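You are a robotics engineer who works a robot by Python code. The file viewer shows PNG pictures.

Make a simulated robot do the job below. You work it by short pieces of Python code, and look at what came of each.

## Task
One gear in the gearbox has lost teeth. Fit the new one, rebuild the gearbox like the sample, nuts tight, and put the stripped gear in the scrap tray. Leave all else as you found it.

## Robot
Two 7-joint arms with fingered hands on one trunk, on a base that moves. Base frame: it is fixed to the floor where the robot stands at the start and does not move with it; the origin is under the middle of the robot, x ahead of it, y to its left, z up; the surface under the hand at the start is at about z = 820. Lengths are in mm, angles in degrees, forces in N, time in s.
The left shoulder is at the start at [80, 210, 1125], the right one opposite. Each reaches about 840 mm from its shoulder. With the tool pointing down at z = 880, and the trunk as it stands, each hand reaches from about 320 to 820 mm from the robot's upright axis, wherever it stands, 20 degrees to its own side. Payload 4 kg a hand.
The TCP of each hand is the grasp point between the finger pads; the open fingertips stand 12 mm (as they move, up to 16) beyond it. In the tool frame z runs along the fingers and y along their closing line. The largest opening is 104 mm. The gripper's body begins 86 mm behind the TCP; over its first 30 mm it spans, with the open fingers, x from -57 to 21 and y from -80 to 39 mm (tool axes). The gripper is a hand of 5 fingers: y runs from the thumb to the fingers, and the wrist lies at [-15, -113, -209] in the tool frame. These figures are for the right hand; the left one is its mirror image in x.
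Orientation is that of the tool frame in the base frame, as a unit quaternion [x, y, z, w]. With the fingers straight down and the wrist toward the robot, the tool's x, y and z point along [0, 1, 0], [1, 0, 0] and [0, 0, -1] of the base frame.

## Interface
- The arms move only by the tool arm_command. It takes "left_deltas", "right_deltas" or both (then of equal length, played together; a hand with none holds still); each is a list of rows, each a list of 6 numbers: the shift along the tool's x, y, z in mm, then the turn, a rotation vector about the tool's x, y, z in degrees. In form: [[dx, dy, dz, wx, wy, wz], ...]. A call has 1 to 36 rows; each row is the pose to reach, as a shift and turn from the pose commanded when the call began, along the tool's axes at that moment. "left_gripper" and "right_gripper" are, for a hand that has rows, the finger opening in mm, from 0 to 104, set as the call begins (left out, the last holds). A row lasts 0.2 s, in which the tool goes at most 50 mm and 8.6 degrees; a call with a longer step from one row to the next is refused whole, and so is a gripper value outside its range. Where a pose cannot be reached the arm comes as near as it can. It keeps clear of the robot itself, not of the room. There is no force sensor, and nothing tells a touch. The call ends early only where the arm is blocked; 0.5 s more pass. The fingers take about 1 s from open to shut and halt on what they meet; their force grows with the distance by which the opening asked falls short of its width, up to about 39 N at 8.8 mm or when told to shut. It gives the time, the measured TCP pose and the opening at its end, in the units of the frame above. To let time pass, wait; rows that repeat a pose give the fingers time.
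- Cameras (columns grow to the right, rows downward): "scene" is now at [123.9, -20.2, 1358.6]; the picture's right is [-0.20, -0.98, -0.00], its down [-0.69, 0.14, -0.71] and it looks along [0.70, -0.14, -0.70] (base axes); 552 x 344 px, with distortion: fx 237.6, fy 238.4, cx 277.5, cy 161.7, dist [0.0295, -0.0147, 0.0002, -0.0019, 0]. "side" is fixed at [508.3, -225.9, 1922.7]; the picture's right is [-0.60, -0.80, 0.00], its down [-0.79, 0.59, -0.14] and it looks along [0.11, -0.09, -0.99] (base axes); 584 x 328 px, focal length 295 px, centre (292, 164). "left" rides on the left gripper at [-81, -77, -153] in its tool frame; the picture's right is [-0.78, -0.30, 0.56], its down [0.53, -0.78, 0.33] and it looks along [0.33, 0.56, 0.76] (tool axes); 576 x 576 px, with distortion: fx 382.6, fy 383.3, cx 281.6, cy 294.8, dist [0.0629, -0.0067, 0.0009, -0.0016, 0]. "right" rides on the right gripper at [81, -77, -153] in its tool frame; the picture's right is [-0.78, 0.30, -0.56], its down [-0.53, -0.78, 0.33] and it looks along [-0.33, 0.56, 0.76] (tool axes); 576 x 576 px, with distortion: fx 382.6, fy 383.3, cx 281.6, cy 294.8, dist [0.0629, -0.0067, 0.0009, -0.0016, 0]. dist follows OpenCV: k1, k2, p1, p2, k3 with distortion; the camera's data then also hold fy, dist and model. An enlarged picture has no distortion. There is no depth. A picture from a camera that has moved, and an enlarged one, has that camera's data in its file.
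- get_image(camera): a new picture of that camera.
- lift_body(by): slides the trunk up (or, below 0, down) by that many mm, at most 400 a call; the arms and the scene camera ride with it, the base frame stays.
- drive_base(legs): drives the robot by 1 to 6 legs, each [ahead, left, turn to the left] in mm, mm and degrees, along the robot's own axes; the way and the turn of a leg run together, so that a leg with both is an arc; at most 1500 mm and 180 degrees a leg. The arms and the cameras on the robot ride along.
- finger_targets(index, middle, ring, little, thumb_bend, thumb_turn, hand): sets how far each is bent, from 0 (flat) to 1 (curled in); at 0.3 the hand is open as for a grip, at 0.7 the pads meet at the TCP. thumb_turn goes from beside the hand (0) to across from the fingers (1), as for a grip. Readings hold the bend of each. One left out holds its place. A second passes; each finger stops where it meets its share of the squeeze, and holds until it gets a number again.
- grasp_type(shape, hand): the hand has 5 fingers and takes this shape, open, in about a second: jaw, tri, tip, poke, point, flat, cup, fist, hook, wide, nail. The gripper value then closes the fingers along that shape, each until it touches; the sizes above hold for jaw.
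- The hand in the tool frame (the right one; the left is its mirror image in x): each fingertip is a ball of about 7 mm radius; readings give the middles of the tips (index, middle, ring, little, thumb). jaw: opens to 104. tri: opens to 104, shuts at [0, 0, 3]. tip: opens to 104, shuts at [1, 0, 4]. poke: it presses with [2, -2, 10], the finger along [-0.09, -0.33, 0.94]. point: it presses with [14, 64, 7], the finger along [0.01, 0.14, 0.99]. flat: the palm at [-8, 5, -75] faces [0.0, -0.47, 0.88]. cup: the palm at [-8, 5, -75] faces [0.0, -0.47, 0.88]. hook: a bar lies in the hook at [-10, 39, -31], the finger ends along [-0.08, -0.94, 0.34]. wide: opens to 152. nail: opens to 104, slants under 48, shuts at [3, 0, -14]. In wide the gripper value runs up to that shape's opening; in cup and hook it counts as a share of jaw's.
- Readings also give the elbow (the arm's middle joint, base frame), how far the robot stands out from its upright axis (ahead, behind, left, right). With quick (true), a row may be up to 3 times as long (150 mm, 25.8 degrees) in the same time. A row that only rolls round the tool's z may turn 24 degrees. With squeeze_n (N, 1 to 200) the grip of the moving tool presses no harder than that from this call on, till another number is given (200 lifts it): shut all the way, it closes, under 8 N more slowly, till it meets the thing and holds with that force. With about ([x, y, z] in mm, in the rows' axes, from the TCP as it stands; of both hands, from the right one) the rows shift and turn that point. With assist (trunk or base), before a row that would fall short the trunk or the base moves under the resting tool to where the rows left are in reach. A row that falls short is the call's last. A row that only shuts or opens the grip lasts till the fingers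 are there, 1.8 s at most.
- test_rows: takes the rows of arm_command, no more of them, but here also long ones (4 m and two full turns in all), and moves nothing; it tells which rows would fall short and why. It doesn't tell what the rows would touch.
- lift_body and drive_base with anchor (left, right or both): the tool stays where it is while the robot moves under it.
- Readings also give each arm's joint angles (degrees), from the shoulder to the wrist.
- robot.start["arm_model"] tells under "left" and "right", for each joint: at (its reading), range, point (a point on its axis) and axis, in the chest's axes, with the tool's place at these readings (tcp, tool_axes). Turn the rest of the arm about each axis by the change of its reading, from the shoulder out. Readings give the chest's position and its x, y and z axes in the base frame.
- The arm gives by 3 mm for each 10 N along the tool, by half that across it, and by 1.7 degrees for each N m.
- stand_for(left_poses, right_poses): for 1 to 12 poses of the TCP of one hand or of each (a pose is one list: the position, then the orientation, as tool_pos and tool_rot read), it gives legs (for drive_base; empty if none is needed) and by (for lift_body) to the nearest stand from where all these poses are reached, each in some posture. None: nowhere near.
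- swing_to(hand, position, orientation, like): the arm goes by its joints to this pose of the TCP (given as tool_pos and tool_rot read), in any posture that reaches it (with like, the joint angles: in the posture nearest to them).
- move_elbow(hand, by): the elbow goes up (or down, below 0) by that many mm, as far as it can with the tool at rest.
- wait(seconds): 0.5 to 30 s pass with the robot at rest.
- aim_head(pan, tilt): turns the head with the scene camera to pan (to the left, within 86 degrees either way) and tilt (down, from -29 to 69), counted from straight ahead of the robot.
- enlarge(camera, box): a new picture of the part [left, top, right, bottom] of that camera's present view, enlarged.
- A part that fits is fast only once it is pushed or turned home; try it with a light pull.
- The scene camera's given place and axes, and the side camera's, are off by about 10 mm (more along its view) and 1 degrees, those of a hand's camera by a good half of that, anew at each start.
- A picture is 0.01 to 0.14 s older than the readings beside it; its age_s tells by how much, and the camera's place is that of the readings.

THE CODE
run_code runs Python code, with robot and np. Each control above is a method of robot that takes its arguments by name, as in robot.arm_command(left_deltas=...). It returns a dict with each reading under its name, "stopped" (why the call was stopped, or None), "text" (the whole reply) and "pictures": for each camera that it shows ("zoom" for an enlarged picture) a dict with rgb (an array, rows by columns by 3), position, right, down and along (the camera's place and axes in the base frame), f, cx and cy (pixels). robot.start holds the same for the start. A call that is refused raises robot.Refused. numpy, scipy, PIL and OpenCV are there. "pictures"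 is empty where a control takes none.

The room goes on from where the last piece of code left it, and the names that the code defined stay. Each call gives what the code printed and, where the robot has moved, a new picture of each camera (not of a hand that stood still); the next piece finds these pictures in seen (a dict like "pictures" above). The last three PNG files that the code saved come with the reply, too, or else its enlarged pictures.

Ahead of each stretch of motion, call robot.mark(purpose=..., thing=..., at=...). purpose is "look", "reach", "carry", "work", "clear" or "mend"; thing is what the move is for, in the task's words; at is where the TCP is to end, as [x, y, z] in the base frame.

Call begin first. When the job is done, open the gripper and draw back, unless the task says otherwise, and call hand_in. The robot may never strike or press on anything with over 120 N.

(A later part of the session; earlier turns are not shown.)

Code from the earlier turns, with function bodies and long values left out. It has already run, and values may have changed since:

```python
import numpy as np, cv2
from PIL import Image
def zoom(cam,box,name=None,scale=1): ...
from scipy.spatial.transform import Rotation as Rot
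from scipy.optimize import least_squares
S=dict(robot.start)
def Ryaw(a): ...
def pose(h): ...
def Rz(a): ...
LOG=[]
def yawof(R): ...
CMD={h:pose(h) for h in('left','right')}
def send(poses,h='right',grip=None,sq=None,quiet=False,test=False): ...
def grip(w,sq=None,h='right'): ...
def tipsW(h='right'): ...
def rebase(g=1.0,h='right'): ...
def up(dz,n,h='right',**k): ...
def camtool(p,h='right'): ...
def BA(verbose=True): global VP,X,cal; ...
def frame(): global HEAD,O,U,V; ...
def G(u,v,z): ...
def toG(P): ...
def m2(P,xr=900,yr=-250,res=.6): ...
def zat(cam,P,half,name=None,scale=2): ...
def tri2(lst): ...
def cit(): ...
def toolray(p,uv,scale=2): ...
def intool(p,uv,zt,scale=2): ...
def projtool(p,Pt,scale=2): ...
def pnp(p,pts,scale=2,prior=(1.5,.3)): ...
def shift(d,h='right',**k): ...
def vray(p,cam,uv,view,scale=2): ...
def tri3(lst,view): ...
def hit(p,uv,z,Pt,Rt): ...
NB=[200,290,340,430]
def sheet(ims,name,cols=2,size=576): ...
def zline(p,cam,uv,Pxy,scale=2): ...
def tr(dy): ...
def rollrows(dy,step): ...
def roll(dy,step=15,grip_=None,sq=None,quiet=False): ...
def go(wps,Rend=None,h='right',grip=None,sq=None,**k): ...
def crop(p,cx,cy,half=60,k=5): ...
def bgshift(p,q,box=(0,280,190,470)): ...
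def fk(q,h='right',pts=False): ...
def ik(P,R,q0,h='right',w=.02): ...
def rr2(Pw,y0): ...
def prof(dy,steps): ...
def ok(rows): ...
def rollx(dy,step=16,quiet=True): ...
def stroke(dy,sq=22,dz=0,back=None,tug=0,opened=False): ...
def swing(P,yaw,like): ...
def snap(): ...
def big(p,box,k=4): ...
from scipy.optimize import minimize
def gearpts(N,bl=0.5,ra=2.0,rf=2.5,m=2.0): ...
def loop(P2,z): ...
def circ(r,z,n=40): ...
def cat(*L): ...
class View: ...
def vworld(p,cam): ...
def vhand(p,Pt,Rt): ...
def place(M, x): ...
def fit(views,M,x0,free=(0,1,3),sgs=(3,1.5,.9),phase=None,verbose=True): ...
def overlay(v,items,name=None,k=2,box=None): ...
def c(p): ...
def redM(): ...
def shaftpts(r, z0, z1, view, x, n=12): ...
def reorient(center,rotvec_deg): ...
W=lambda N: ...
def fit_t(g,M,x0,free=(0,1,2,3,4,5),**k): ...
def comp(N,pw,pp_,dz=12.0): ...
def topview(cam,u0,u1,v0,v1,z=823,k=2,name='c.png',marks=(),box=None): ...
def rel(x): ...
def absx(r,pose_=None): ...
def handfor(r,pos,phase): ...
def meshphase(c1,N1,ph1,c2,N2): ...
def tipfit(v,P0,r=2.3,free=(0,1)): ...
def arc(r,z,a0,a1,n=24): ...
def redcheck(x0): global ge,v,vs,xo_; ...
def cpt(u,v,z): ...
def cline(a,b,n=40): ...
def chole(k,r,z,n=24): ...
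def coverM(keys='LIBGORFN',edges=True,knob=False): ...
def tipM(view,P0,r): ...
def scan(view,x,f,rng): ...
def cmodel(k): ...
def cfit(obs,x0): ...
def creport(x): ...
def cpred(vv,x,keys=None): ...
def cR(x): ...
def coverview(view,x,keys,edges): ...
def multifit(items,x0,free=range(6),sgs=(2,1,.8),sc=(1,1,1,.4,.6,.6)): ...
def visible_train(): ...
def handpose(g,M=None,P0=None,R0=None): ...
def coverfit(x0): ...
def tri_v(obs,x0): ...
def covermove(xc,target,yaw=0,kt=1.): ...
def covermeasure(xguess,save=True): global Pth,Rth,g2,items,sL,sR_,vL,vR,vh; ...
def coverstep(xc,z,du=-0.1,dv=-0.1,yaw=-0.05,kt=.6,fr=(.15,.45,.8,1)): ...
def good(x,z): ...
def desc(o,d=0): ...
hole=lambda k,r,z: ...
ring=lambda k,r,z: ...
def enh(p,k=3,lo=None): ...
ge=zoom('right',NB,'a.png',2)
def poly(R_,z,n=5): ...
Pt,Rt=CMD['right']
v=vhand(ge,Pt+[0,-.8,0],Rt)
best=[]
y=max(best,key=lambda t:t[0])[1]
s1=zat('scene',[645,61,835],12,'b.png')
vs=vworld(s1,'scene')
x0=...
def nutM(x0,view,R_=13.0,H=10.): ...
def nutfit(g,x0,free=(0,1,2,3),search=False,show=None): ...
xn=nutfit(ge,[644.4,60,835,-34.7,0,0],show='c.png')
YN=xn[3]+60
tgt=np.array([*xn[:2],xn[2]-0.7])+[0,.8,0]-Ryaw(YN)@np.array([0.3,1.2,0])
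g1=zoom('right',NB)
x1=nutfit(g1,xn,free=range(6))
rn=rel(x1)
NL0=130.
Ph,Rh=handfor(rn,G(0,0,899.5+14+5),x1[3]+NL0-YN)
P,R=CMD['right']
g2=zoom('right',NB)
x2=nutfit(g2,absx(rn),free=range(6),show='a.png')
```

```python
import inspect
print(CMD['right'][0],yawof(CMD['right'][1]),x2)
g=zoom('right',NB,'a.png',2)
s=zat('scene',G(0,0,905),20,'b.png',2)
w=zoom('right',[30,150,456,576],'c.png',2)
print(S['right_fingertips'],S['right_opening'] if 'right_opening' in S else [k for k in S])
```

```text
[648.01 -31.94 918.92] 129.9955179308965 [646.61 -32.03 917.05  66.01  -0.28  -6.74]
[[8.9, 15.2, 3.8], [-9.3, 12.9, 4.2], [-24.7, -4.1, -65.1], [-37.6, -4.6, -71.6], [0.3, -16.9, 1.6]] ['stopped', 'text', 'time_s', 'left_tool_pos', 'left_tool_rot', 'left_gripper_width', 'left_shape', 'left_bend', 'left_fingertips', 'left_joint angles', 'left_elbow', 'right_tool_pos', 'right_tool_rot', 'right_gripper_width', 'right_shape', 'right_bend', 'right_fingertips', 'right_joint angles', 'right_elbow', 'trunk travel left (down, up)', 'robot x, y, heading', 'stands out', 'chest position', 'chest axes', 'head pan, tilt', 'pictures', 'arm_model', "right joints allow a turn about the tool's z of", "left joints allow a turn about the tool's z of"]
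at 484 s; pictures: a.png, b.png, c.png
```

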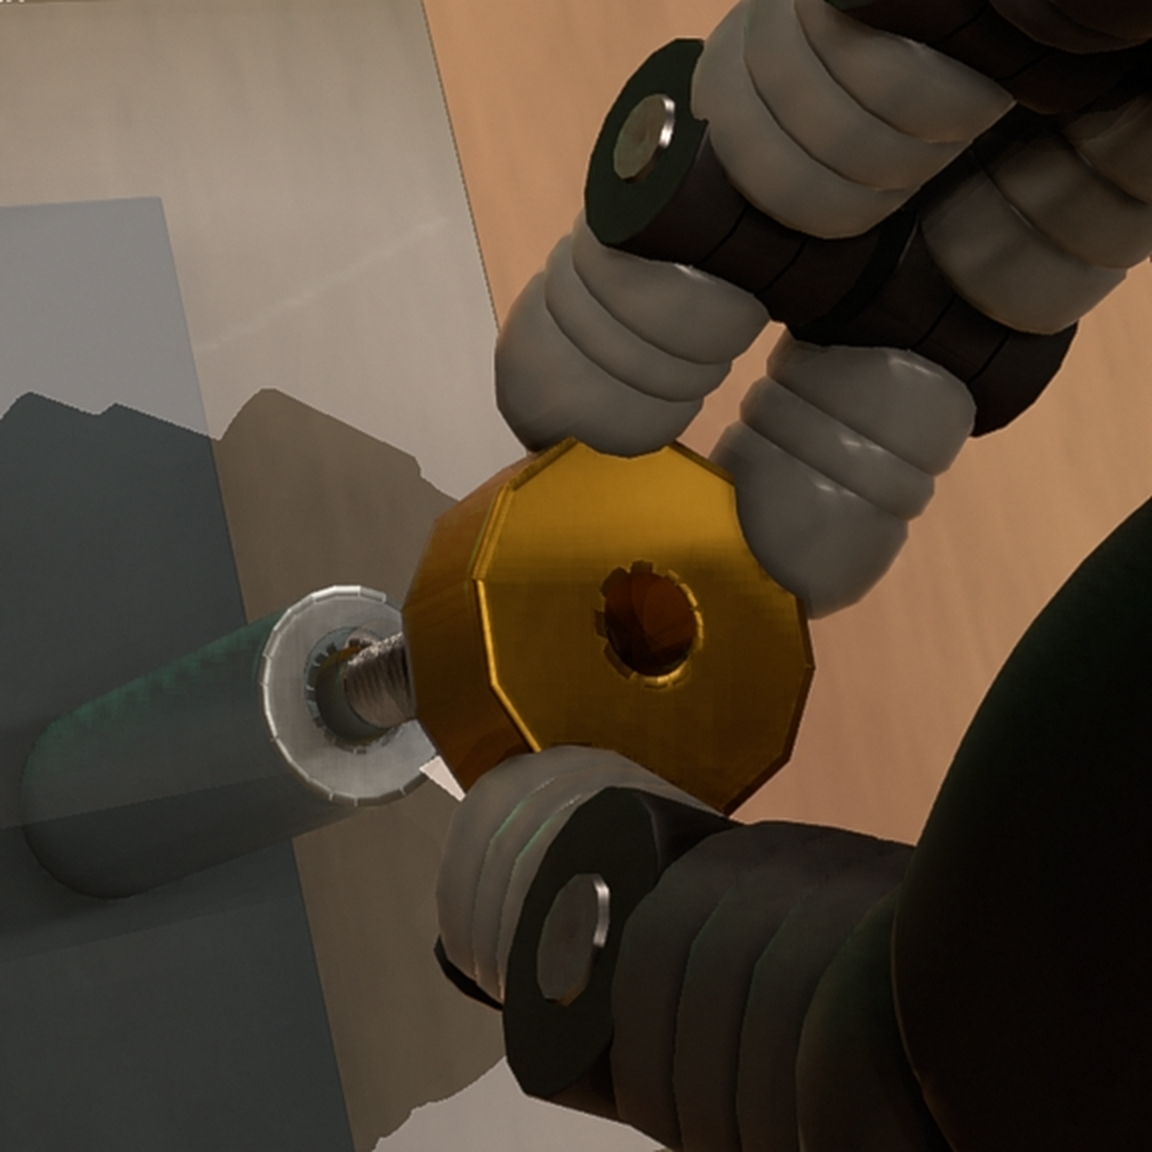

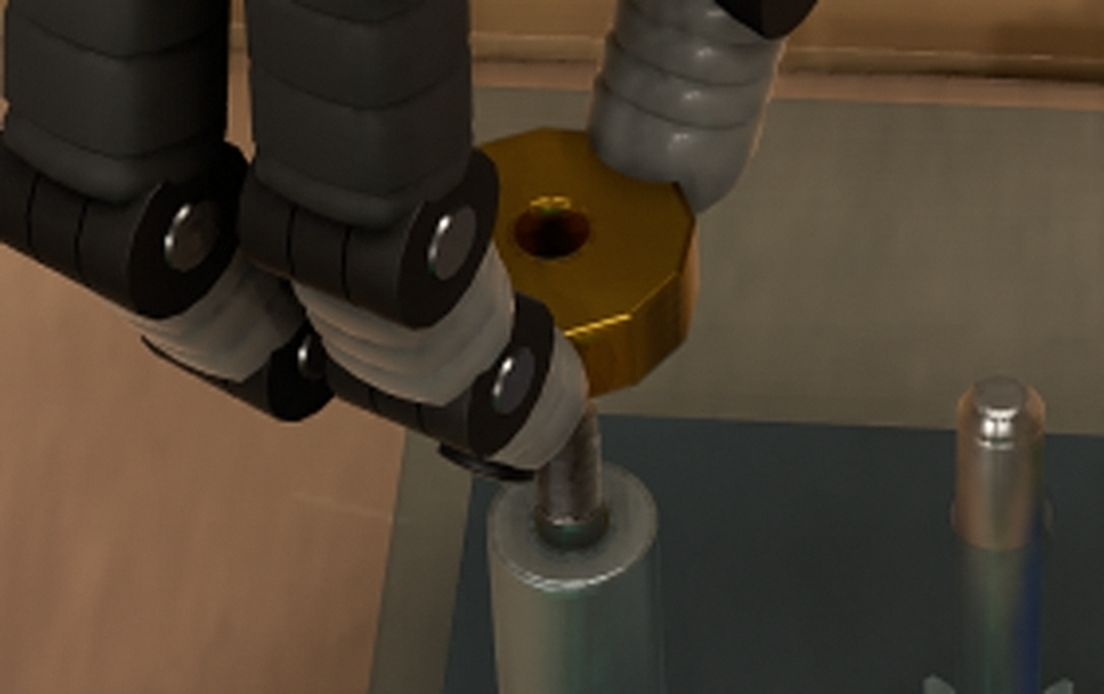

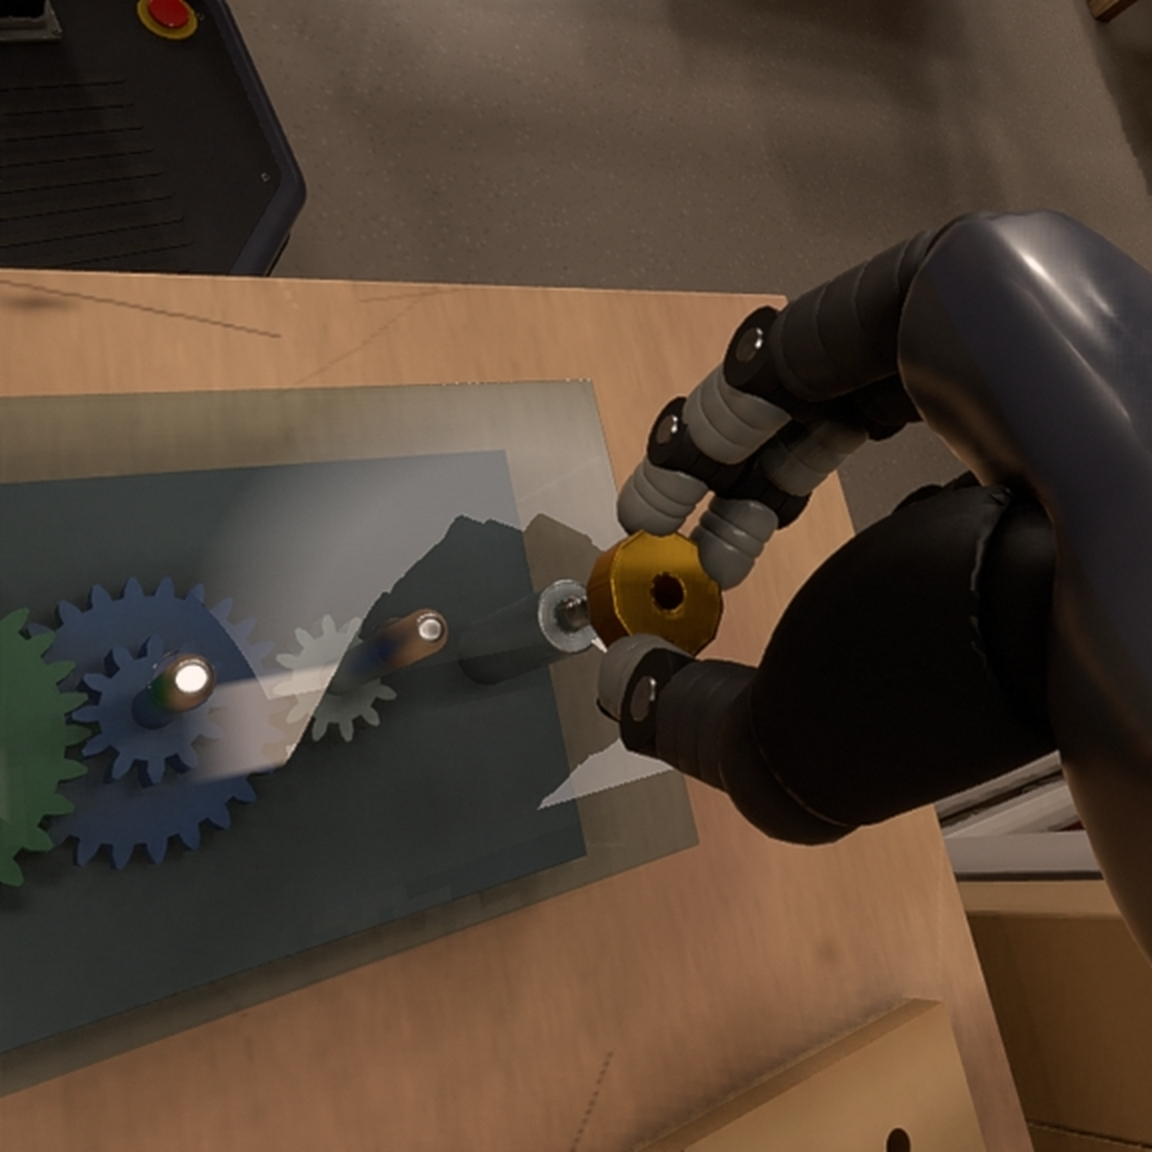

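```python
Ph,Rh,vw=handpose(w)
vg=vhand(g,Ph,Rh); vs=vworld(s,'scene')
# post L check
post=circ(8,0,40)
for v,nm in((vg,'hand'),(vs,'scene')):
    y=fit([v],post,np.r_[G(0,0,882.7),0,0,0],free=(0,1),sgs=(2.5,1.2));
x0=np.array(x2);x0[:3]+=Ph-(CMD['right'][0]+[0,-.8,0])
Mg=nutM(x0,vg);Ms=nutM(x0,vs)
y,sc_=multifit([(vg,Mg,1),(vs,Ms,1)],x0,sgs=(2.5,1.2),sc=(1,1,1,1.5,2,2))
print('joint',toG(y[:3]),y[3:],sc_)
yh=fit([vg],Mg,x0,free=range(6),sgs=(2.5,1.2))
overlay(vg,[place(Mg,y)[0],place(post,np.r_[G(0,0,882.7),0,0,0])[0]],'a.png')
overlay(vs,[place(Ms,y)[0],place(post,np.r_[G(0,0,882.7),0,0,0])[0]],'b.png')
```

```text
hand vs CMD [ 1.36 -2.66  3.29] [-0.09  0.    0.08] score 0.74
fit G [  1.07  -1.53 882.7 ] phase 0.00 tilt [0. 0.] score 1.748
fit G [ -0.2   -0.06 882.7 ] phase 0.00 tilt [0. 0.] score 1.748
joint [  0.55   1.21 919.68] [62.39 -0.27 -8.72] 3.0253091974462523
fit G [  1.23   1.27 920.63] phase 62.36 tilt [-1.01 -8.45] score 1.922
at 484 s; pictures: a.png, b.png
```

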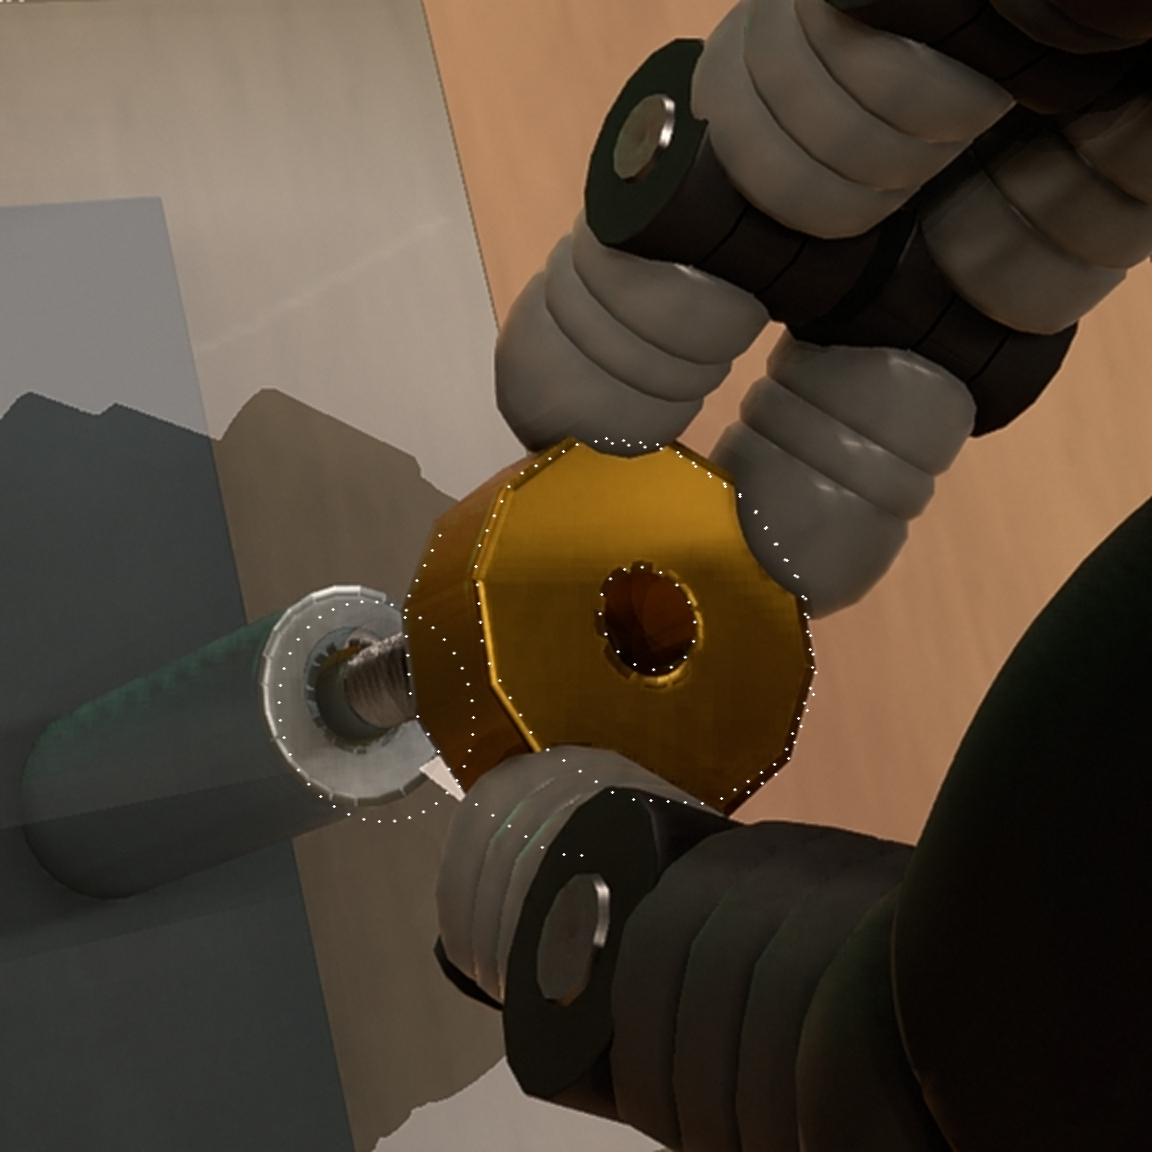

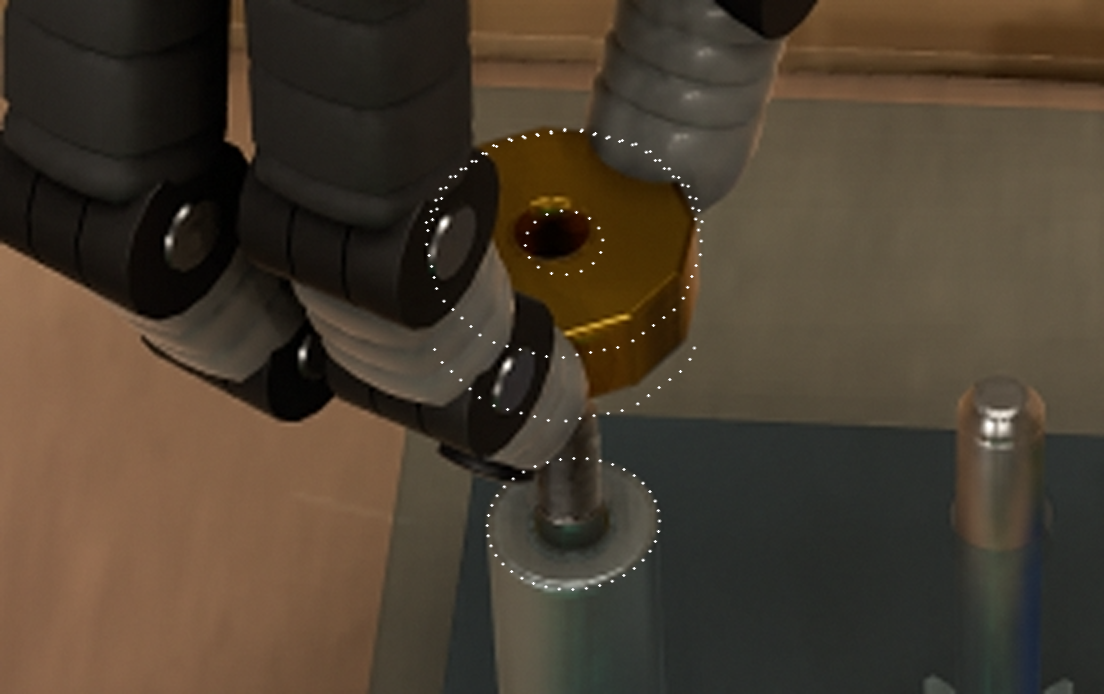

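```python
def handpose2(views,Ms,P0=None,R0=None,free=(0,1,2),sgs=(4,2,1,.8)):
    if P0 is None: P0,R0=CMD['right'];P0=P0+[0,-.8,0]
    vs_=[vhand(g_,P0,R0) for g_ in views];t,Q=cit();x=np.zeros(6);free=list(free);sc=np.array([1,1,1,.4,.4,.4])
    def setp(x):
        R=Rot.from_rotvec(np.radians(x[3:])).as_matrix()@R0;P=P0+x[:3]
        for v0 in vs_: v0.P=P+R@t;v0.R=R@Q
        return P,R
    for sg in sgs:
        def c(d):
            y=x.copy();y[free]+=d*sc[free];setp(y);return -sum(v0.score(*M,sg) for v0,M in zip(vs_,Ms))+.01*np.sum((y[3:]/.4)**2)+.01*(y[2]/1.)**2
        n=len(free);r=minimize(c,np.zeros(n),method='Nelder-Mead',options=dict(initial_simplex=np.r_[np.zeros((1,n)),np.eye(n)*.3*sg],xatol=.01,fatol=1e-5,maxfev=1800));x[free]+=r.x*sc[free]
    P,R=setp(x);print('hand vs CMD',P-CMD['right'][0],x[3:],'score %.2f'%-r.fun);return P,R,vs_
at=lambda M,P:place(M,np.r_[P,0,0,0])
PL=at(circ(8,0,40),G(0,0,882.7))
MW=cat(PL,at(circ(2.4,0,20),G(39.8,0,903)),at(circ(2.4,0,20),G(77.8,0,894.5)))
Ph,Rh,(vg,vw)=handpose2([g,w],[PL,MW],P0=CMD['right'][0]+[1.5,-1,0],R0=CMD['right'][1])
overlay(vw,[MW[0]],'c.png')
x0=np.array(x2);x0[:3]+=Ph-(CMD['right'][0]+[0,-.8,0]);x0[3]=62.4
Mg=nutM(x0,vg);Ms=nutM(x0,vs)
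yh=fit([vg],Mg,x0,free=range(6),sgs=(2.5,1.2))
for t0 in(-7,-3,0):
    x0[5]=t0
    y,sc_=multifit([(vg,Mg,1),(vs,Ms,1)],x0,sgs=(2.5,1.2),sc=(1,1,1,1.5,2,2))
    print('joint',toG(y[:3]),y[3:],sc_)
overlay(vg,[place(Mg,y)[0],PL[0]],'a.png')
overlay(vs,[place(Ms,y)[0],PL[0]],'b.png')
```

```text
hand vs CMD [ 3.14 -0.1  -0.24] [0. 0. 0.] score 3.47
fit G [ -1.8    2.33 916.96] phase 62.29 tilt [-0.82 -8.57] score 1.914
joint [ -0.69   2.79 918.69] [63.87 -0.92 -6.2 ] 3.1678505117284095
joint [ -0.74   3.13 918.92] [64.49 -1.86 -2.83] 3.2944160215501155
joint [ -0.88   2.84 918.53] [63.48 -1.59 -5.67] 3.205381469430498
at 484 s; pictures: c.png, a.png, b.png
```

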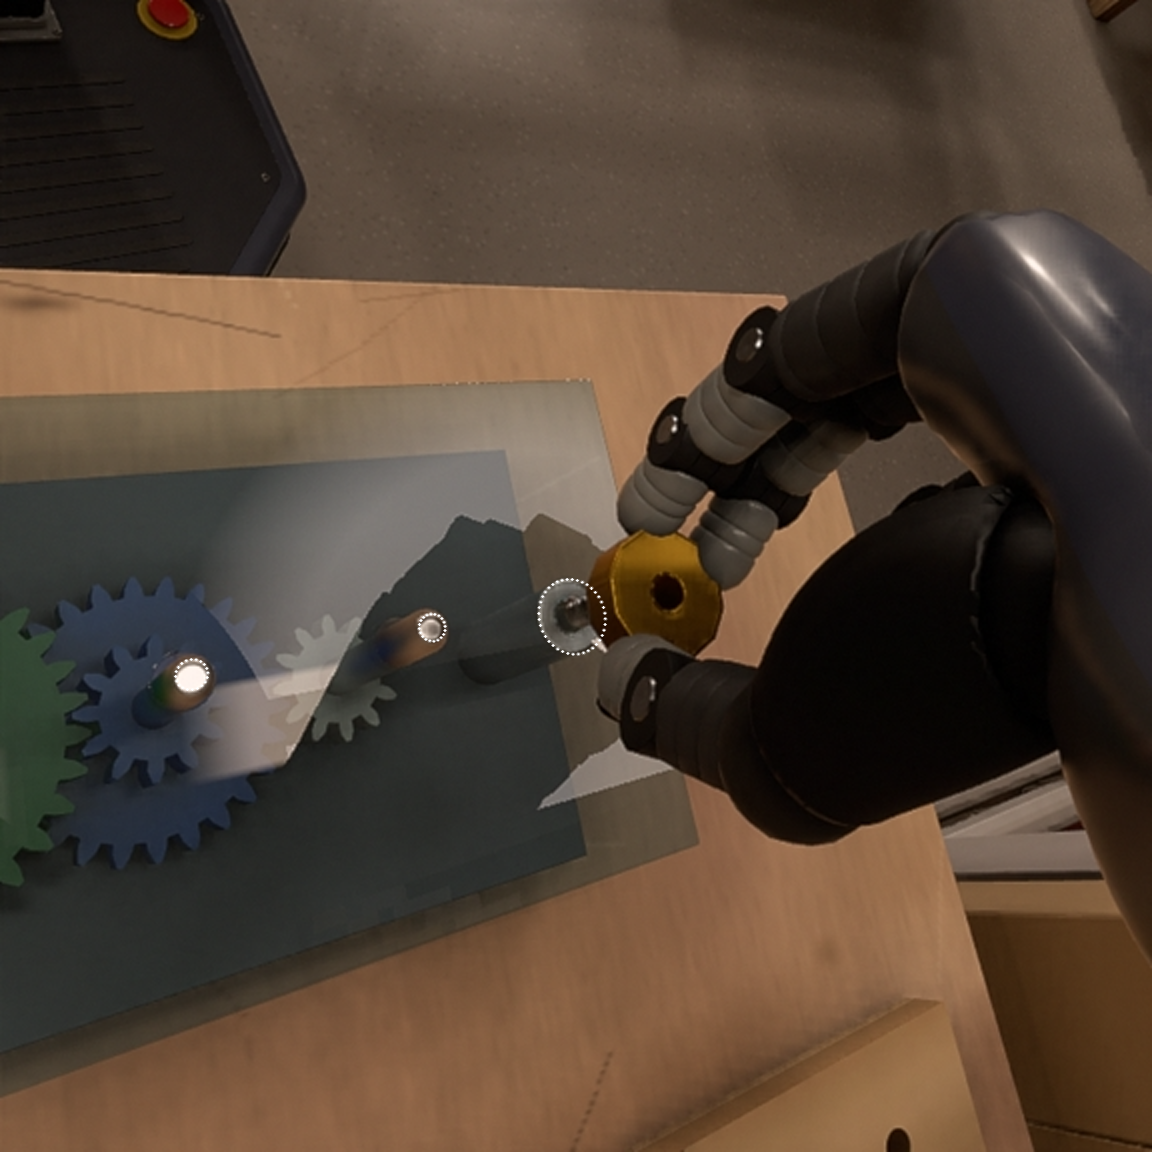

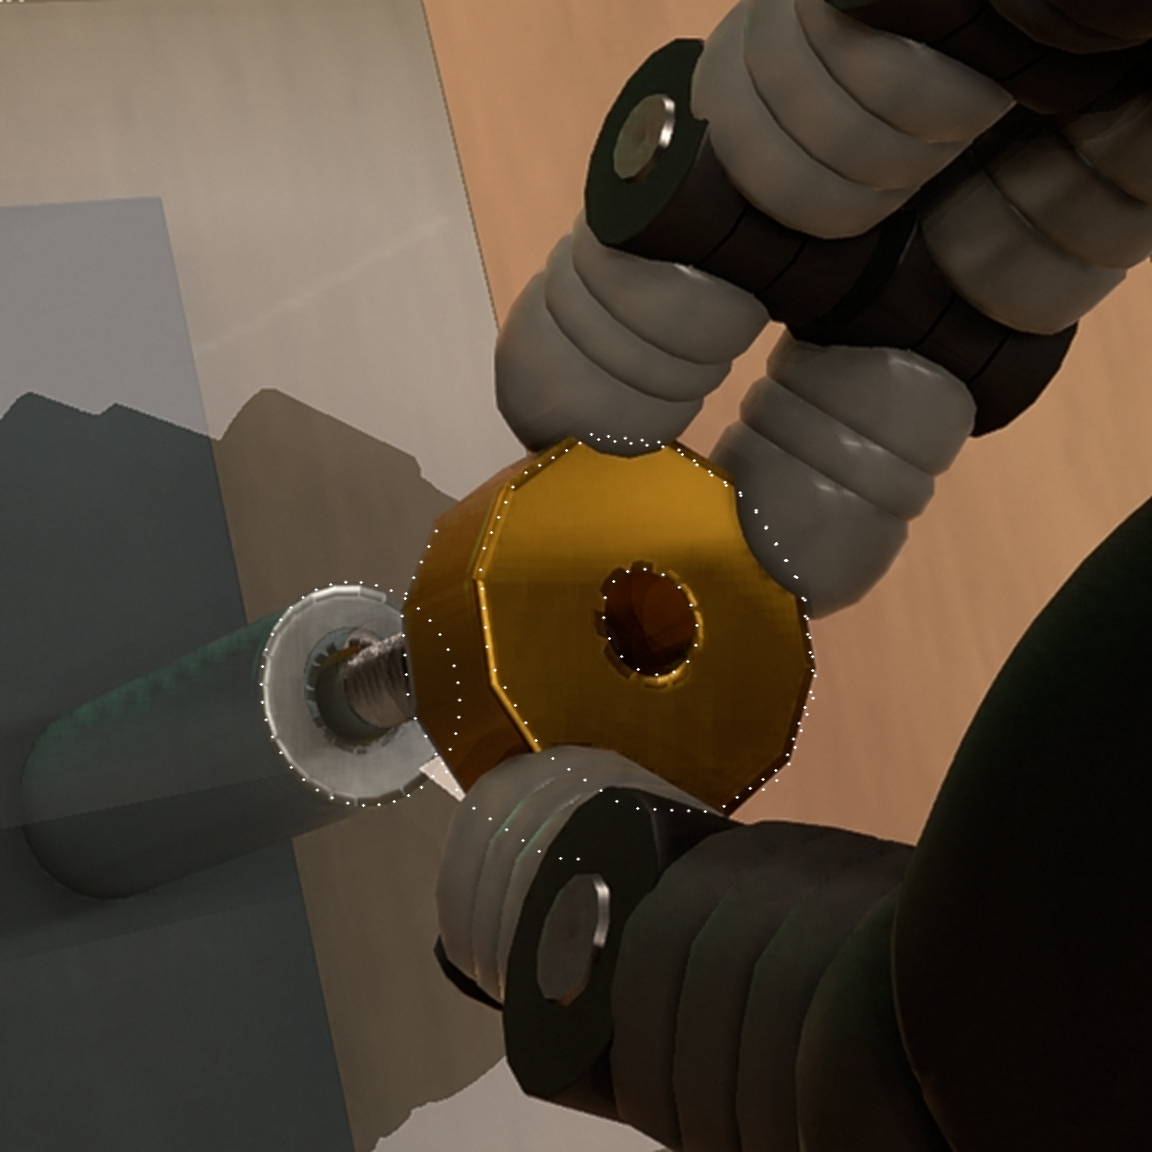

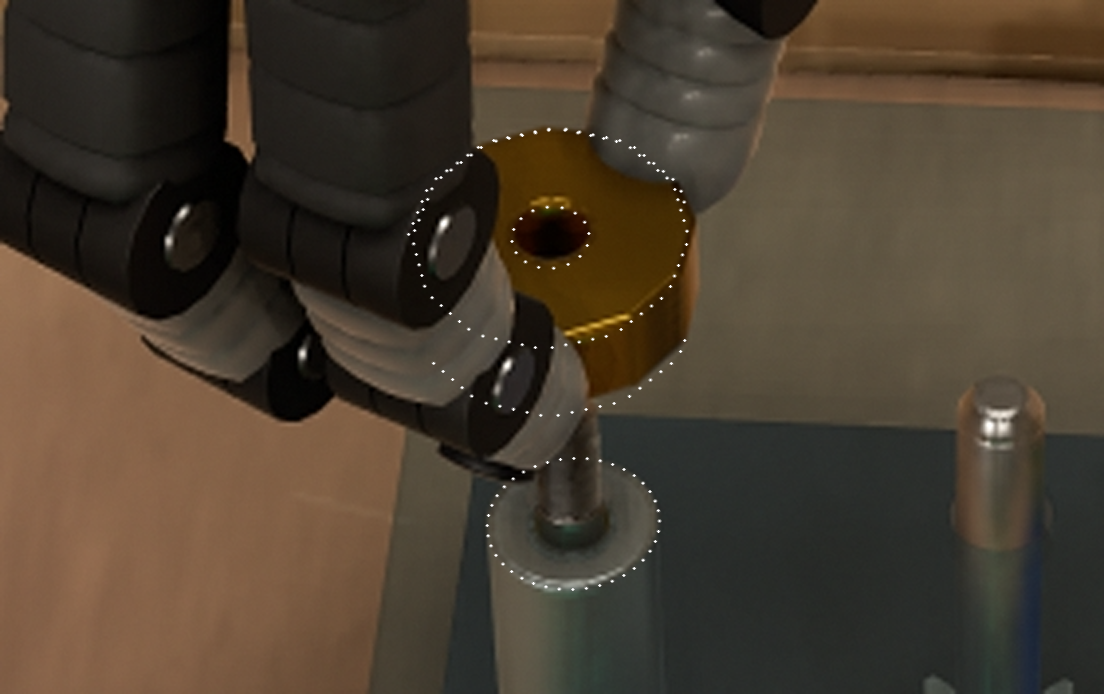

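```python
def gam(p,g_=0.55): 
    im=p['rgb'] if isinstance(p,dict) else p
    return (255*(im/255.)**g_).astype(np.uint8)
def crop(p,box,k,name,g_=.6,grid=20):
    im=gam(p,g_);im=cv2.resize(im,None,fx=2,fy=2,interpolation=cv2.INTER_CUBIC)[box[1]:box[3],box[0]:box[2]]
    im=cv2.resize(im,None,fx=k,fy=k,interpolation=cv2.INTER_CUBIC).copy()
    for x in range(-(-box[0]//grid)*grid,box[2],grid):
        cv2.line(im,(int((x-box[0]+.5)*k),0),(int((x-box[0]+.5)*k),8),(255,255,255),1)
        if x%(2*grid)==0: cv2.putText(im,str(x),(int((x-box[0])*k)-12,22),0,.4,(255,255,255),1)
    for y in range(-(-box[1]//grid)*grid,box[3],grid):
        cv2.line(im,(0,int((y-box[1]+.5)*k)),(8,int((y-box[1]+.5)*k)),(255,255,255),1)
        if y%(2*grid)==0: cv2.putText(im,str(y),(10,int((y-box[1])*k)+5),0,.4,(255,255,255),1)
    Image.fromarray(im).save(name)
crop(g,(380,400,880,860),2.4,'a.png');crop(s,(440,100,740,420),3.5,'b.png')
```

```text
at 484 s; pictures: a.png, b.png
```

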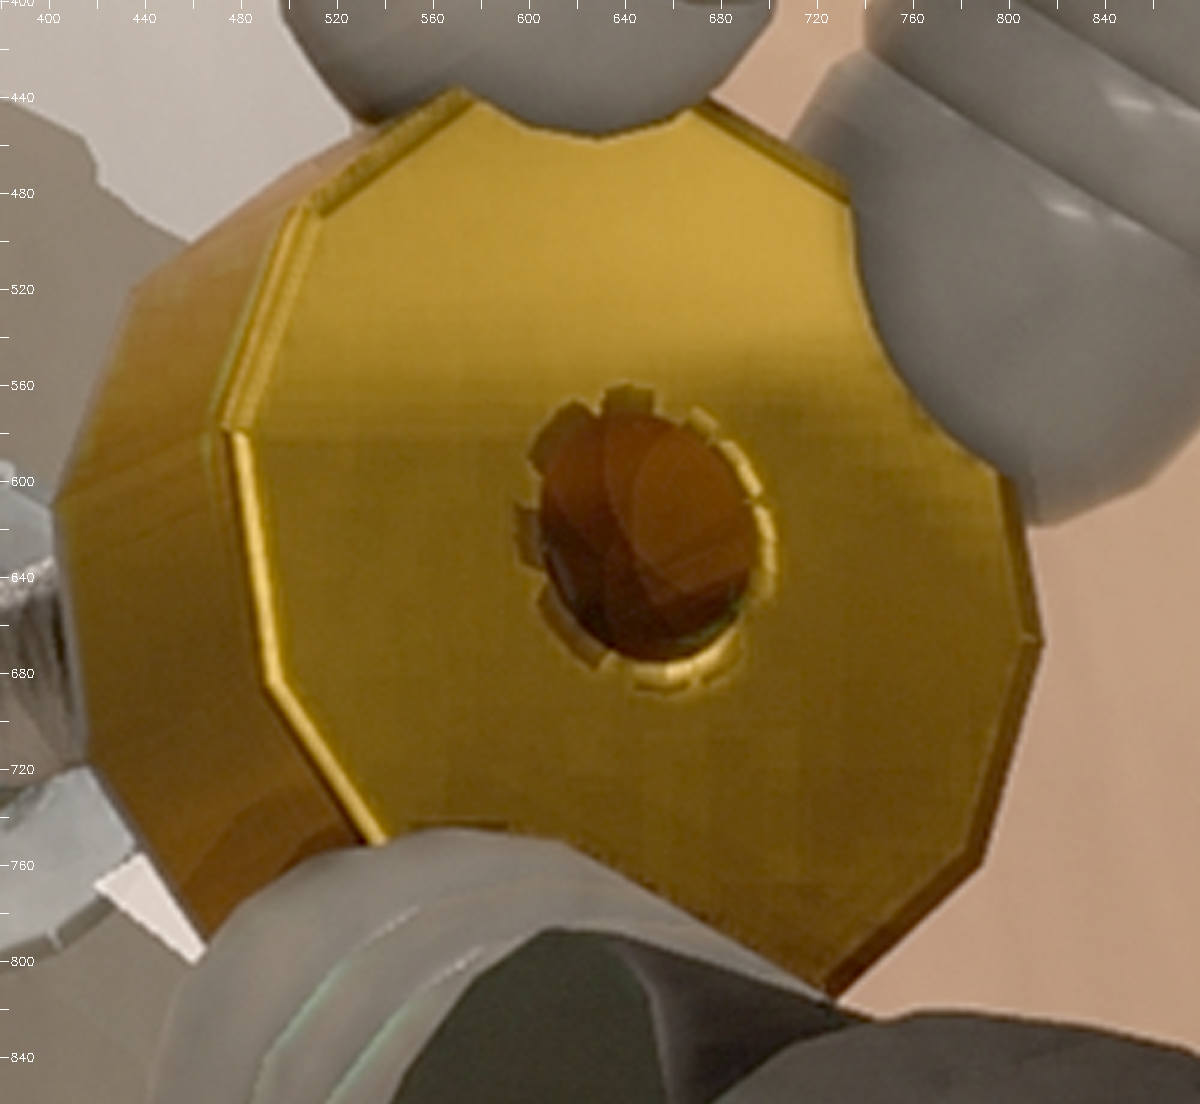

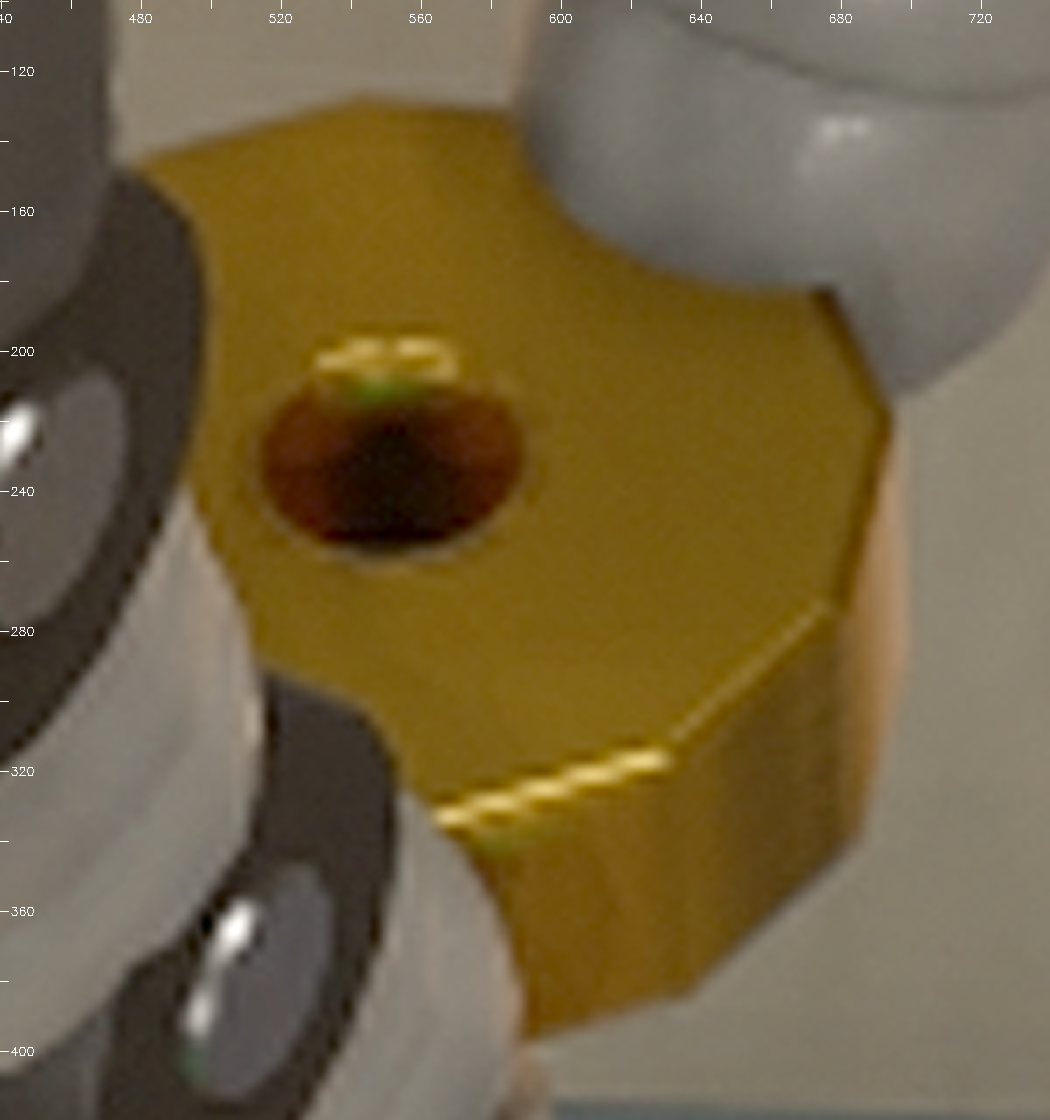

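```python
obs_g=[('o',(470.8,578.3)),('o',(489.2,685.8)),('o',(501.3,485.4)),('o',(815.4,668.3)),('o',(789.6,760.8)),('o',(571.7,436.7)),
('i',(484.2,579.2)),('i',(498.3,683.3)),('i',(514.2,490.8)),('i',(805.8,665)),('i',(782,753)),('b',(402.5,608.3)),('b',(417.5,717.5)),('b',(435.4,520.8)),('h',(650.8,623.7))]
obs_s=[('o',(695.1,221.4)),('o',(680,274.9)),('o',(632.9,317.7)),('o',(543.4,127.7)),('b',(699.4,282.9)),('b',(685.7,342.3)),('b',(638,383.7)),('h',(552,232.3))]
p0=poly(13,0)[0]; print(np.degrees(np.arctan2(p0[:,1],p0[:,0]))[:8],np.linalg.norm(p0[:8,:2],axis=1))
def corners(q,kind):
    R_,H,c=q[6:9]
    if kind=='h': return np.array([[0,0,-c]])
    r,z={'o':(R_,-c),'i':(R_-c,0),'b':(R_,-H+c)}[kind];a=np.radians(np.arange(12)*30.)
    return np.c_[r*np.cos(a),r*np.sin(a),np.full(12,z)]
def res(q,sets):
    out=[]
    for v,obs,wt in sets:
        for kind,uv in obs:
            W=place((corners(q,kind),corners(q,kind)),q[:6])[0];a=(v.proj(W)+.5)*2-1-np.array(uv)+0.0
            out.append(a[np.argmin(np.linalg.norm(a,axis=1))]*wt)
    return np.concatenate(out)
q0=np.r_[y,13.2,10,.6]
for sets in([(vg,obs_g,1),(vs,obs_s,1)],):
    r=least_squares(lambda q:res(q,sets),q0);print(toG(r.x[:3]),r.x[3:],np.abs(r.fun).max(),r.fun.std())
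qn=r.x
for sets in([(vg,obs_g,1)],[(vs,obs_s,1)]):
    r=least_squares(lambda q:res(np.r_[q,qn[6:]],sets),qn[:6]);print(toG(r.x[:3]),r.x[3:],np.abs(r.fun).max())
```

```text
[18.49 24.19 30.   35.81 41.51 48.49 54.19 60.  ] [12.81 12.62 12.56 12.62 12.81 12.81 12.62 12.56]
[ -0.57   3.07 919.13] [55.05 -1.12 -0.69 12.8   9.62  0.52] 4.668800972458371 1.7453583621040432
[ -0.52   3.07 919.16] [55.1  -1.18 -0.59] 4.100459759357591
[ -0.25   0.05 922.59] [54.87 -0.91 -0.48] 2.7577304901456046
at 484 s; pictures: none, as the robot has not moved
```

```python
for i,l in enumerate(LOG):
    if 'right_tool_pos' in l:
        P=np.array(l['right_tool_pos']);R=Rot.from_quat(l['right_tool_rot']).as_matrix()
        if np.linalg.norm(P[:2]-G(0,0,0)[:2])<8: print(i,l['time_s'],np.round(P,1),'%.0f'%yawof(R),l['right_gripper_width'],l['right_joint angles'],l['right_elbow'],l['chest position'])
print(S["right joints allow a turn about the tool's z of"])
```

```text
22 40.4 [647.9 -32.9 919.2] -90 32.1 [-2.9, 97.1, -101.6, 57.7, 82.1, -115.6, 145.6] [494.0, -186.0, 1163.9] [120.1, 29.9, 1124.5]
23 42.6 [648.1 -32.6 903. ] -90 31.5 [-5.0, 101.1, -113.5, 57.4, 92.3, -108.4, 146.2] [488.9, -176.3, 1188.8] [119.0, 31.1, 1121.6]
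24 47.6 [647.8 -31.7 902.7] -90 31.9 [-5.1, 100.8, -113.6, 57.2, 92.0, -108.2, 146.2] [492.8, -177.0, 1187.1] [118.9, 32.4, 1123.8]
25 49.5 [648.6 -32.5 901.4] -90 19.2 [-4.6, 100.8, -113.4, 57.7, 92.1, -107.9, 146.3] [488.1, -176.4, 1188.5] [119.4, 32.7, 1123.7]
26 51.7 [646.4 -32.4 902. ] -0 16.5 [24.4, 107.5, -108.6, 98.6, 65.8, -61.4, 85.5] [445.8, -317.5, 1219.7] [117.8, 30.9, 1124.1]
27 53.6 [646.9 -34.4 902.7] 105 16.3 [26.0, 86.7, -87.3, 61.3, 121.1, -78.7, -73.4] [455.8, -330.8, 1108.1] [119.3, 29.9, 1123.7]
28 55.1 [649.  -33.  901.4] 165 16.8 [-1.5, 89.6, -95.4, 23.3, 120.0, -115.5, -135.1] [493.6, -192.2, 1128.3] [119.9, 32.8, 1128.2]
29 57.1 [648.6 -32.5 901. ] 165 33.1 [-1.5, 89.6, -95.4, 23.6, 119.9, -115.3, -134.8] [493.6, -192.2, 1128.3] [119.9, 32.7, 1128.3]
30 58.6 [648.3 -32.7 900.2] 165 19.3 [-1.4, 89.5, -95.4, 23.8, 119.8, -115.2, -134.8] [493.6, -192.2, 1128.3] [119.9, 32.8, 1128.3]
31 59.9 [648.3 -32.7 900.6] 165 32.4 [-1.4, 89.5, -95.4, 23.8, 119.9, -115.2, -134.8] [493.6, -192.2, 1128.3] [119.9, 32.7, 1128.3]
32 67.7 [647.6 -33.  901.5] -120 32.7 [-45.8, 84.3, 75.3, 38.6, -106.7, -115.6, 119.8] [390.9, 49.0, 1084.5] [120.1, 31.7, 1117.3]
33 68.8 [647.9 -34.  900.3] -120 18.3 [-45.7, 84.2, 76.3, 38.6, -107.0, -115.1, 120.1] [390.4, 46.5, 1087.4] [118.5, 32.7, 1120.7]
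34 72.9 [646.7 -31.7 901.1] 135 15.1 [-28.7, 95.0, 103.1, 42.4, -81.7, -115.7, -143.7] [450.8, -20.8, 1143.1] [119.0, 32.1, 1111.3]
35 73.6 [647.2 -31.6 901.6] 135 15.1 [-28.5, 95.1, 104.3, 42.3, -82.8, -115.0, -143.8] [447.5, -20.2, 1148.0] [118.9, 30.8, 1116.0]
36 74.4 [647.8 -33.3 901.5] 135 27.8 [-28.3, 96.6, 106.7, 42.4, -85.9, -114.4, -143.5] [447.4, -21.4, 1150.7] [118.9, 32.2, 1111.0]
37 78.1 [647.7 -33.2 901.5] -120 31.0 [-46.1, 86.2, 80.9, 38.5, -112.0, -113.9, 120.8] [388.4, 47.5, 1094.8] [118.3, 32.1, 1117.5]
38 79.6 [648.  -32.1 901.2] -120 16.4 [-46.2, 86.3, 80.9, 38.6, -111.9, -113.8, 120.6] [388.4, 47.5, 1094.8] [118.5, 32.4, 1117.5]
39 83.6 [648.5 -34.5 902.7] 135 16.5 [-28.5, 95.4, 105.1, 42.4, -84.1, -114.7, -144.2] [448.9, -20.4, 1149.5] [118.8, 31.3, 1116.5]
40 84.2 [648.4 -34.5 903.1] 135 16.4 [-28.6, 95.5, 104.9, 42.6, -84.0, -114.8, -144.1] [448.9, -20.4, 1149.5] [119.2, 31.2, 1116.4]
41 84.9 [648.4 -33.1 902.8] 135 21.6 [-28.5, 95.5, 104.9, 42.3, -83.8, -114.8, -143.9] [448.9, -20.4, 1149.5] [118.9, 31.5, 1116.5]
42 88.8 [648.  -33.6 902.8] -120 34.0 [-46.4, 87.2, 83.6, 38.7, -114.7, -112.9, 121.0] [386.9, 47.9, 1099.9] [119.7, 31.9, 1119.3]
43 90.1 [648.4 -33.1 902.5] -120 19.4 [-46.4, 87.2, 83.6, 38.8, -114.6, -112.8, 120.8] [386.9, 47.9, 1099.9] [119.9, 32.0, 1119.2]
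44 94.2 [645.7 -34.3 901.9] 135 16.1 [-28.4, 95.5, 105.4, 42.5, -84.2, -114.8, -144.0] [449.6, -20.6, 1152.4] [119.2, 31.4, 1115.4]
45 94.5 [645.7 -34.3 902.3] 135 16.1 [-28.3, 95.6, 105.4, 42.4, -84.2, -114.9, -144.0] [449.6, -20.6, 1152.4] [119.3, 31.3, 1115.4]
46 95.2 [647.2 -33.8 903.8] 135 21.3 [-28.3, 95.5, 105.3, 42.3, -84.0, -114.8, -144.0] [451.3, -21.1, 1150.9] [119.5, 31.7, 1115.5]
47 99.7 [649.1 -33.7 903.4] -120 33.5 [-45.8, 86.2, 80.8, 38.1, -111.7, -114.0, 120.4] [389.6, 48.2, 1096.4] [119.6, 32.4, 1120.0]
48 100.9 [648.9 -33.9 903.1] -120 18.8 [-45.9, 86.1, 80.8, 38.3, -111.7, -113.9, 120.4] [387.5, 46.0, 1096.0] [119.5, 32.4, 1120.0]
49 105.0 [648.7 -33.2 903.8] 135 14.4 [-28.4, 95.1, 105.9, 42.5, -84.0, -113.9, -144.3] [451.7, -26.6, 1150.8] [118.3, 32.1, 1122.4]
50 105.4 [648.8 -33.2 904.1] 135 14.4 [-28.4, 95.2, 105.9, 42.5, -84.0, -114.0, -144.3] [449.6, -20.7, 1156.8] [118.5, 32.1, 1122.3]
51 106.8 [647.2 -35.3 904.8] 135 34.2 [-28.7, 95.3, 105.4, 43.1, -84.4, -114.2, -144.5] [449.1, -19.3, 1152.8] [119.2, 32.5, 1122.1]
52 111.4 [648.2 -33.5 903.9] -120 34.2 [-46.2, 86.1, 82.9, 38.4, -113.2, -112.7, 121.4] [388.1, 47.7, 1104.5] [118.8, 32.7, 1126.3]
53 112.7 [648.4 -33.9 903.9] -120 18.9 [-46.2, 86.1, 82.9, 38.5, -113.2, -112.6, 121.4] [388.1, 47.7, 1104.5] [118.9, 32.5, 1126.3]
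54 116.8 [647.3 -34.  904.3] 135 16.6 [-28.4, 93.4, 103.6, 42.2, -81.4, -114.4, -144.5] [450.3, -20.6, 1152.6] [117.5, 30.9, 1130.9]
55 117.2 [647.5 -33.9 905.4] 135 16.5 [-28.4, 93.5, 103.5, 42.1, -81.4, -114.6, -144.4] [450.3, -20.6, 1152.6] [117.6, 30.8, 1130.9]
56 118.5 [647.7 -33.8 905. ] 135 33.7 [-28.5, 93.4, 103.3, 42.3, -81.4, -114.7, -144.5] [450.1, -20.6, 1152.2] [119.6, 31.3, 1130.2]
57 123.0 [649.1 -33.5 905. ] -120 33.9 [-46.2, 86.3, 83.6, 38.5, -113.9, -112.2, 121.2] [388.5, 50.9, 1105.7] [120.0, 31.2, 1128.6]
58 124.1 [649.1 -33.8 904.9] -120 19.3 [-46.3, 86.3, 83.6, 38.5, -113.9, -112.2, 121.2] [388.5, 50.9, 1105.7] [120.0, 31.0, 1128.6]
59 128.1 [648.  -33.8 903.8] 135 16.4 [-28.4, 94.7, 104.7, 42.1, -83.1, -114.4, -144.0] [447.2, -21.1, 1153.4] [119.3, 30.4, 1121.6]
60 128.7 [648.7 -33.3 905.8] 135 16.4 [-28.3, 94.9, 104.7, 42.1, -83.0, -114.6, -143.9] [448.9, -23.8, 1152.9] [119.4, 30.5, 1121.6]
230 483.6 [651.6 -33.1 918.3] 130 16.2 [11.5, 81.7, -64.2, 42.4, 103.0, -107.3, -93.6] [484.3, -256.1, 1065.0] [119.3, 31.9, 1118.2]
[250.0, -20.0]
at 484 s; pictures: none, as the robot has not moved
```

```python
def polyE(r,z,n=6,ks=range(12)):
    P=[];T=[]
    for k in ks:
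        a,b=np.radians([30*k,30*k+30]);A=np.array([r*np.cos(a),r*np.sin(a),z]);B=np.array([r*np.cos(b),r*np.sin(b),z])
        for t in np.linspace(.12,.88,n): P.append(A+(B-A)*t);T.append((B-A)/np.linalg.norm(B-A))
    return np.array(P),np.array(T)
def nutM2(x,v):
    C=Rz(x[3]).T@(v.P-x[:3]);c=C[:2]/np.linalg.norm(C[:2])
    d=np.array([[np.cos(np.radians(30*k+15)),np.sin(np.radians(30*k+15))]@c for k in range(12)])
    return cat(polyE(12.8,-.52,ks=np.where(d<-.1)[0]),polyE(12.28,0,ks=np.where(d>-.1)[0]),polyE(12.8,-9.1,ks=np.where(d>.4)[0]),circ(3.3,-.5,16))
def tipc():
    T=np.array([S['right_fingertips'][i][:2] for i in(0,1,4)]);A=2*(T[1:]-T[0]);b=(T[1:]**2).sum(1)-(T[0]**2).sum();c=np.linalg.solve(A,b);return c,np.linalg.norm(T[0]-c)
RN=((qn[:3]-Ph)@Rh,Rh.T@Rot.from_rotvec(np.radians([qn[4],qn[5],0])).as_matrix()@Rz(qn[3]));print(RN[0],tipc())
def xof(r,Pt,Rt):
    Rp=Rt@r[1];ax=Rp[:,2];tilt=np.degrees([-ax[1],ax[0]]);Rq=Rot.from_rotvec(np.radians([*tilt,0])).as_matrix().T@Rp
    return np.r_[Pt+Rt@r[0],np.degrees(np.arctan2(Rq[1,0],Rq[0,0])),tilt]
def nutmeas(uv,r,off=(1,-.8,0),zs=905):
    g=zoom('right',NB);s=zat('scene',G(*uv,zs),20)
    PL=at(circ(8,0,40),G(*uv,882.7))
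    Ph,Rh,(vg,)=handpose2([g],[PL],P0=CMD['right'][0]+off,R0=CMD['right'][1],free=(0,1))
    x=xof(r,Ph,Rh);vs=vworld(s,'scene');print(' predicted nut',toG(x[:3])-[*uv,0],x[3:])
    Mg,Ms=nutM2(x,vg),nutM2(x,vs)
    y,sc_=multifit([(vg,Mg,1),(vs,Ms,.7)],x,free=(0,1,2,3),sgs=(2,1.2),sc=(1,1,1,1.5,2,2));print(' fitted nut',toG(y[:3])-[*uv,0],y[3:],'score %.2f'%sc_)
    overlay(vg,[place(Mg,y)[0],PL[0]],'a.png');overlay(vs,[place(Ms,y)[0],PL[0]],'b.png')
    return y,Ph,Rh,g,s
P=CMD['right'][0]+[-3.1,.2,-3.5]
robot.mark(purpose='carry',thing='left nut',at=[float(a) for a in P])
R=CMD['right'][1];P0=CMD['right'][0]
send([(P0+[-2.2,.15,-1.5],R),(P,R)])
y,Ph,Rh,g,s=nutmeas((0,0),RN,off=pose('right')[0]-CMD['right'][0]+[-.5,.8,.3])
```

```text
[ 1.4   0.19 -0.41] (array([ 1.58, -0.04]), np.float64(16.90747536423098))
t=484.4 stop: None P [646.8 -32.7 915.6] yaw 129.9 err [ 1.89 -0.96  0.18] [ 0.05 -0.04 -0.12] w 16.2
hand vs CMD [ 2.23 -1.16  0.48] [0. 0. 0.] score 1.51
 predicted nut [  1.25  -0.6  916.34] [55.05 -1.12 -0.69]
 fitted nut [  0.81  -0.7  915.77] [55.94 -1.12 -0.69] score 3.01
at 484 s; pictures: scene, right, side, a.png, b.png
```

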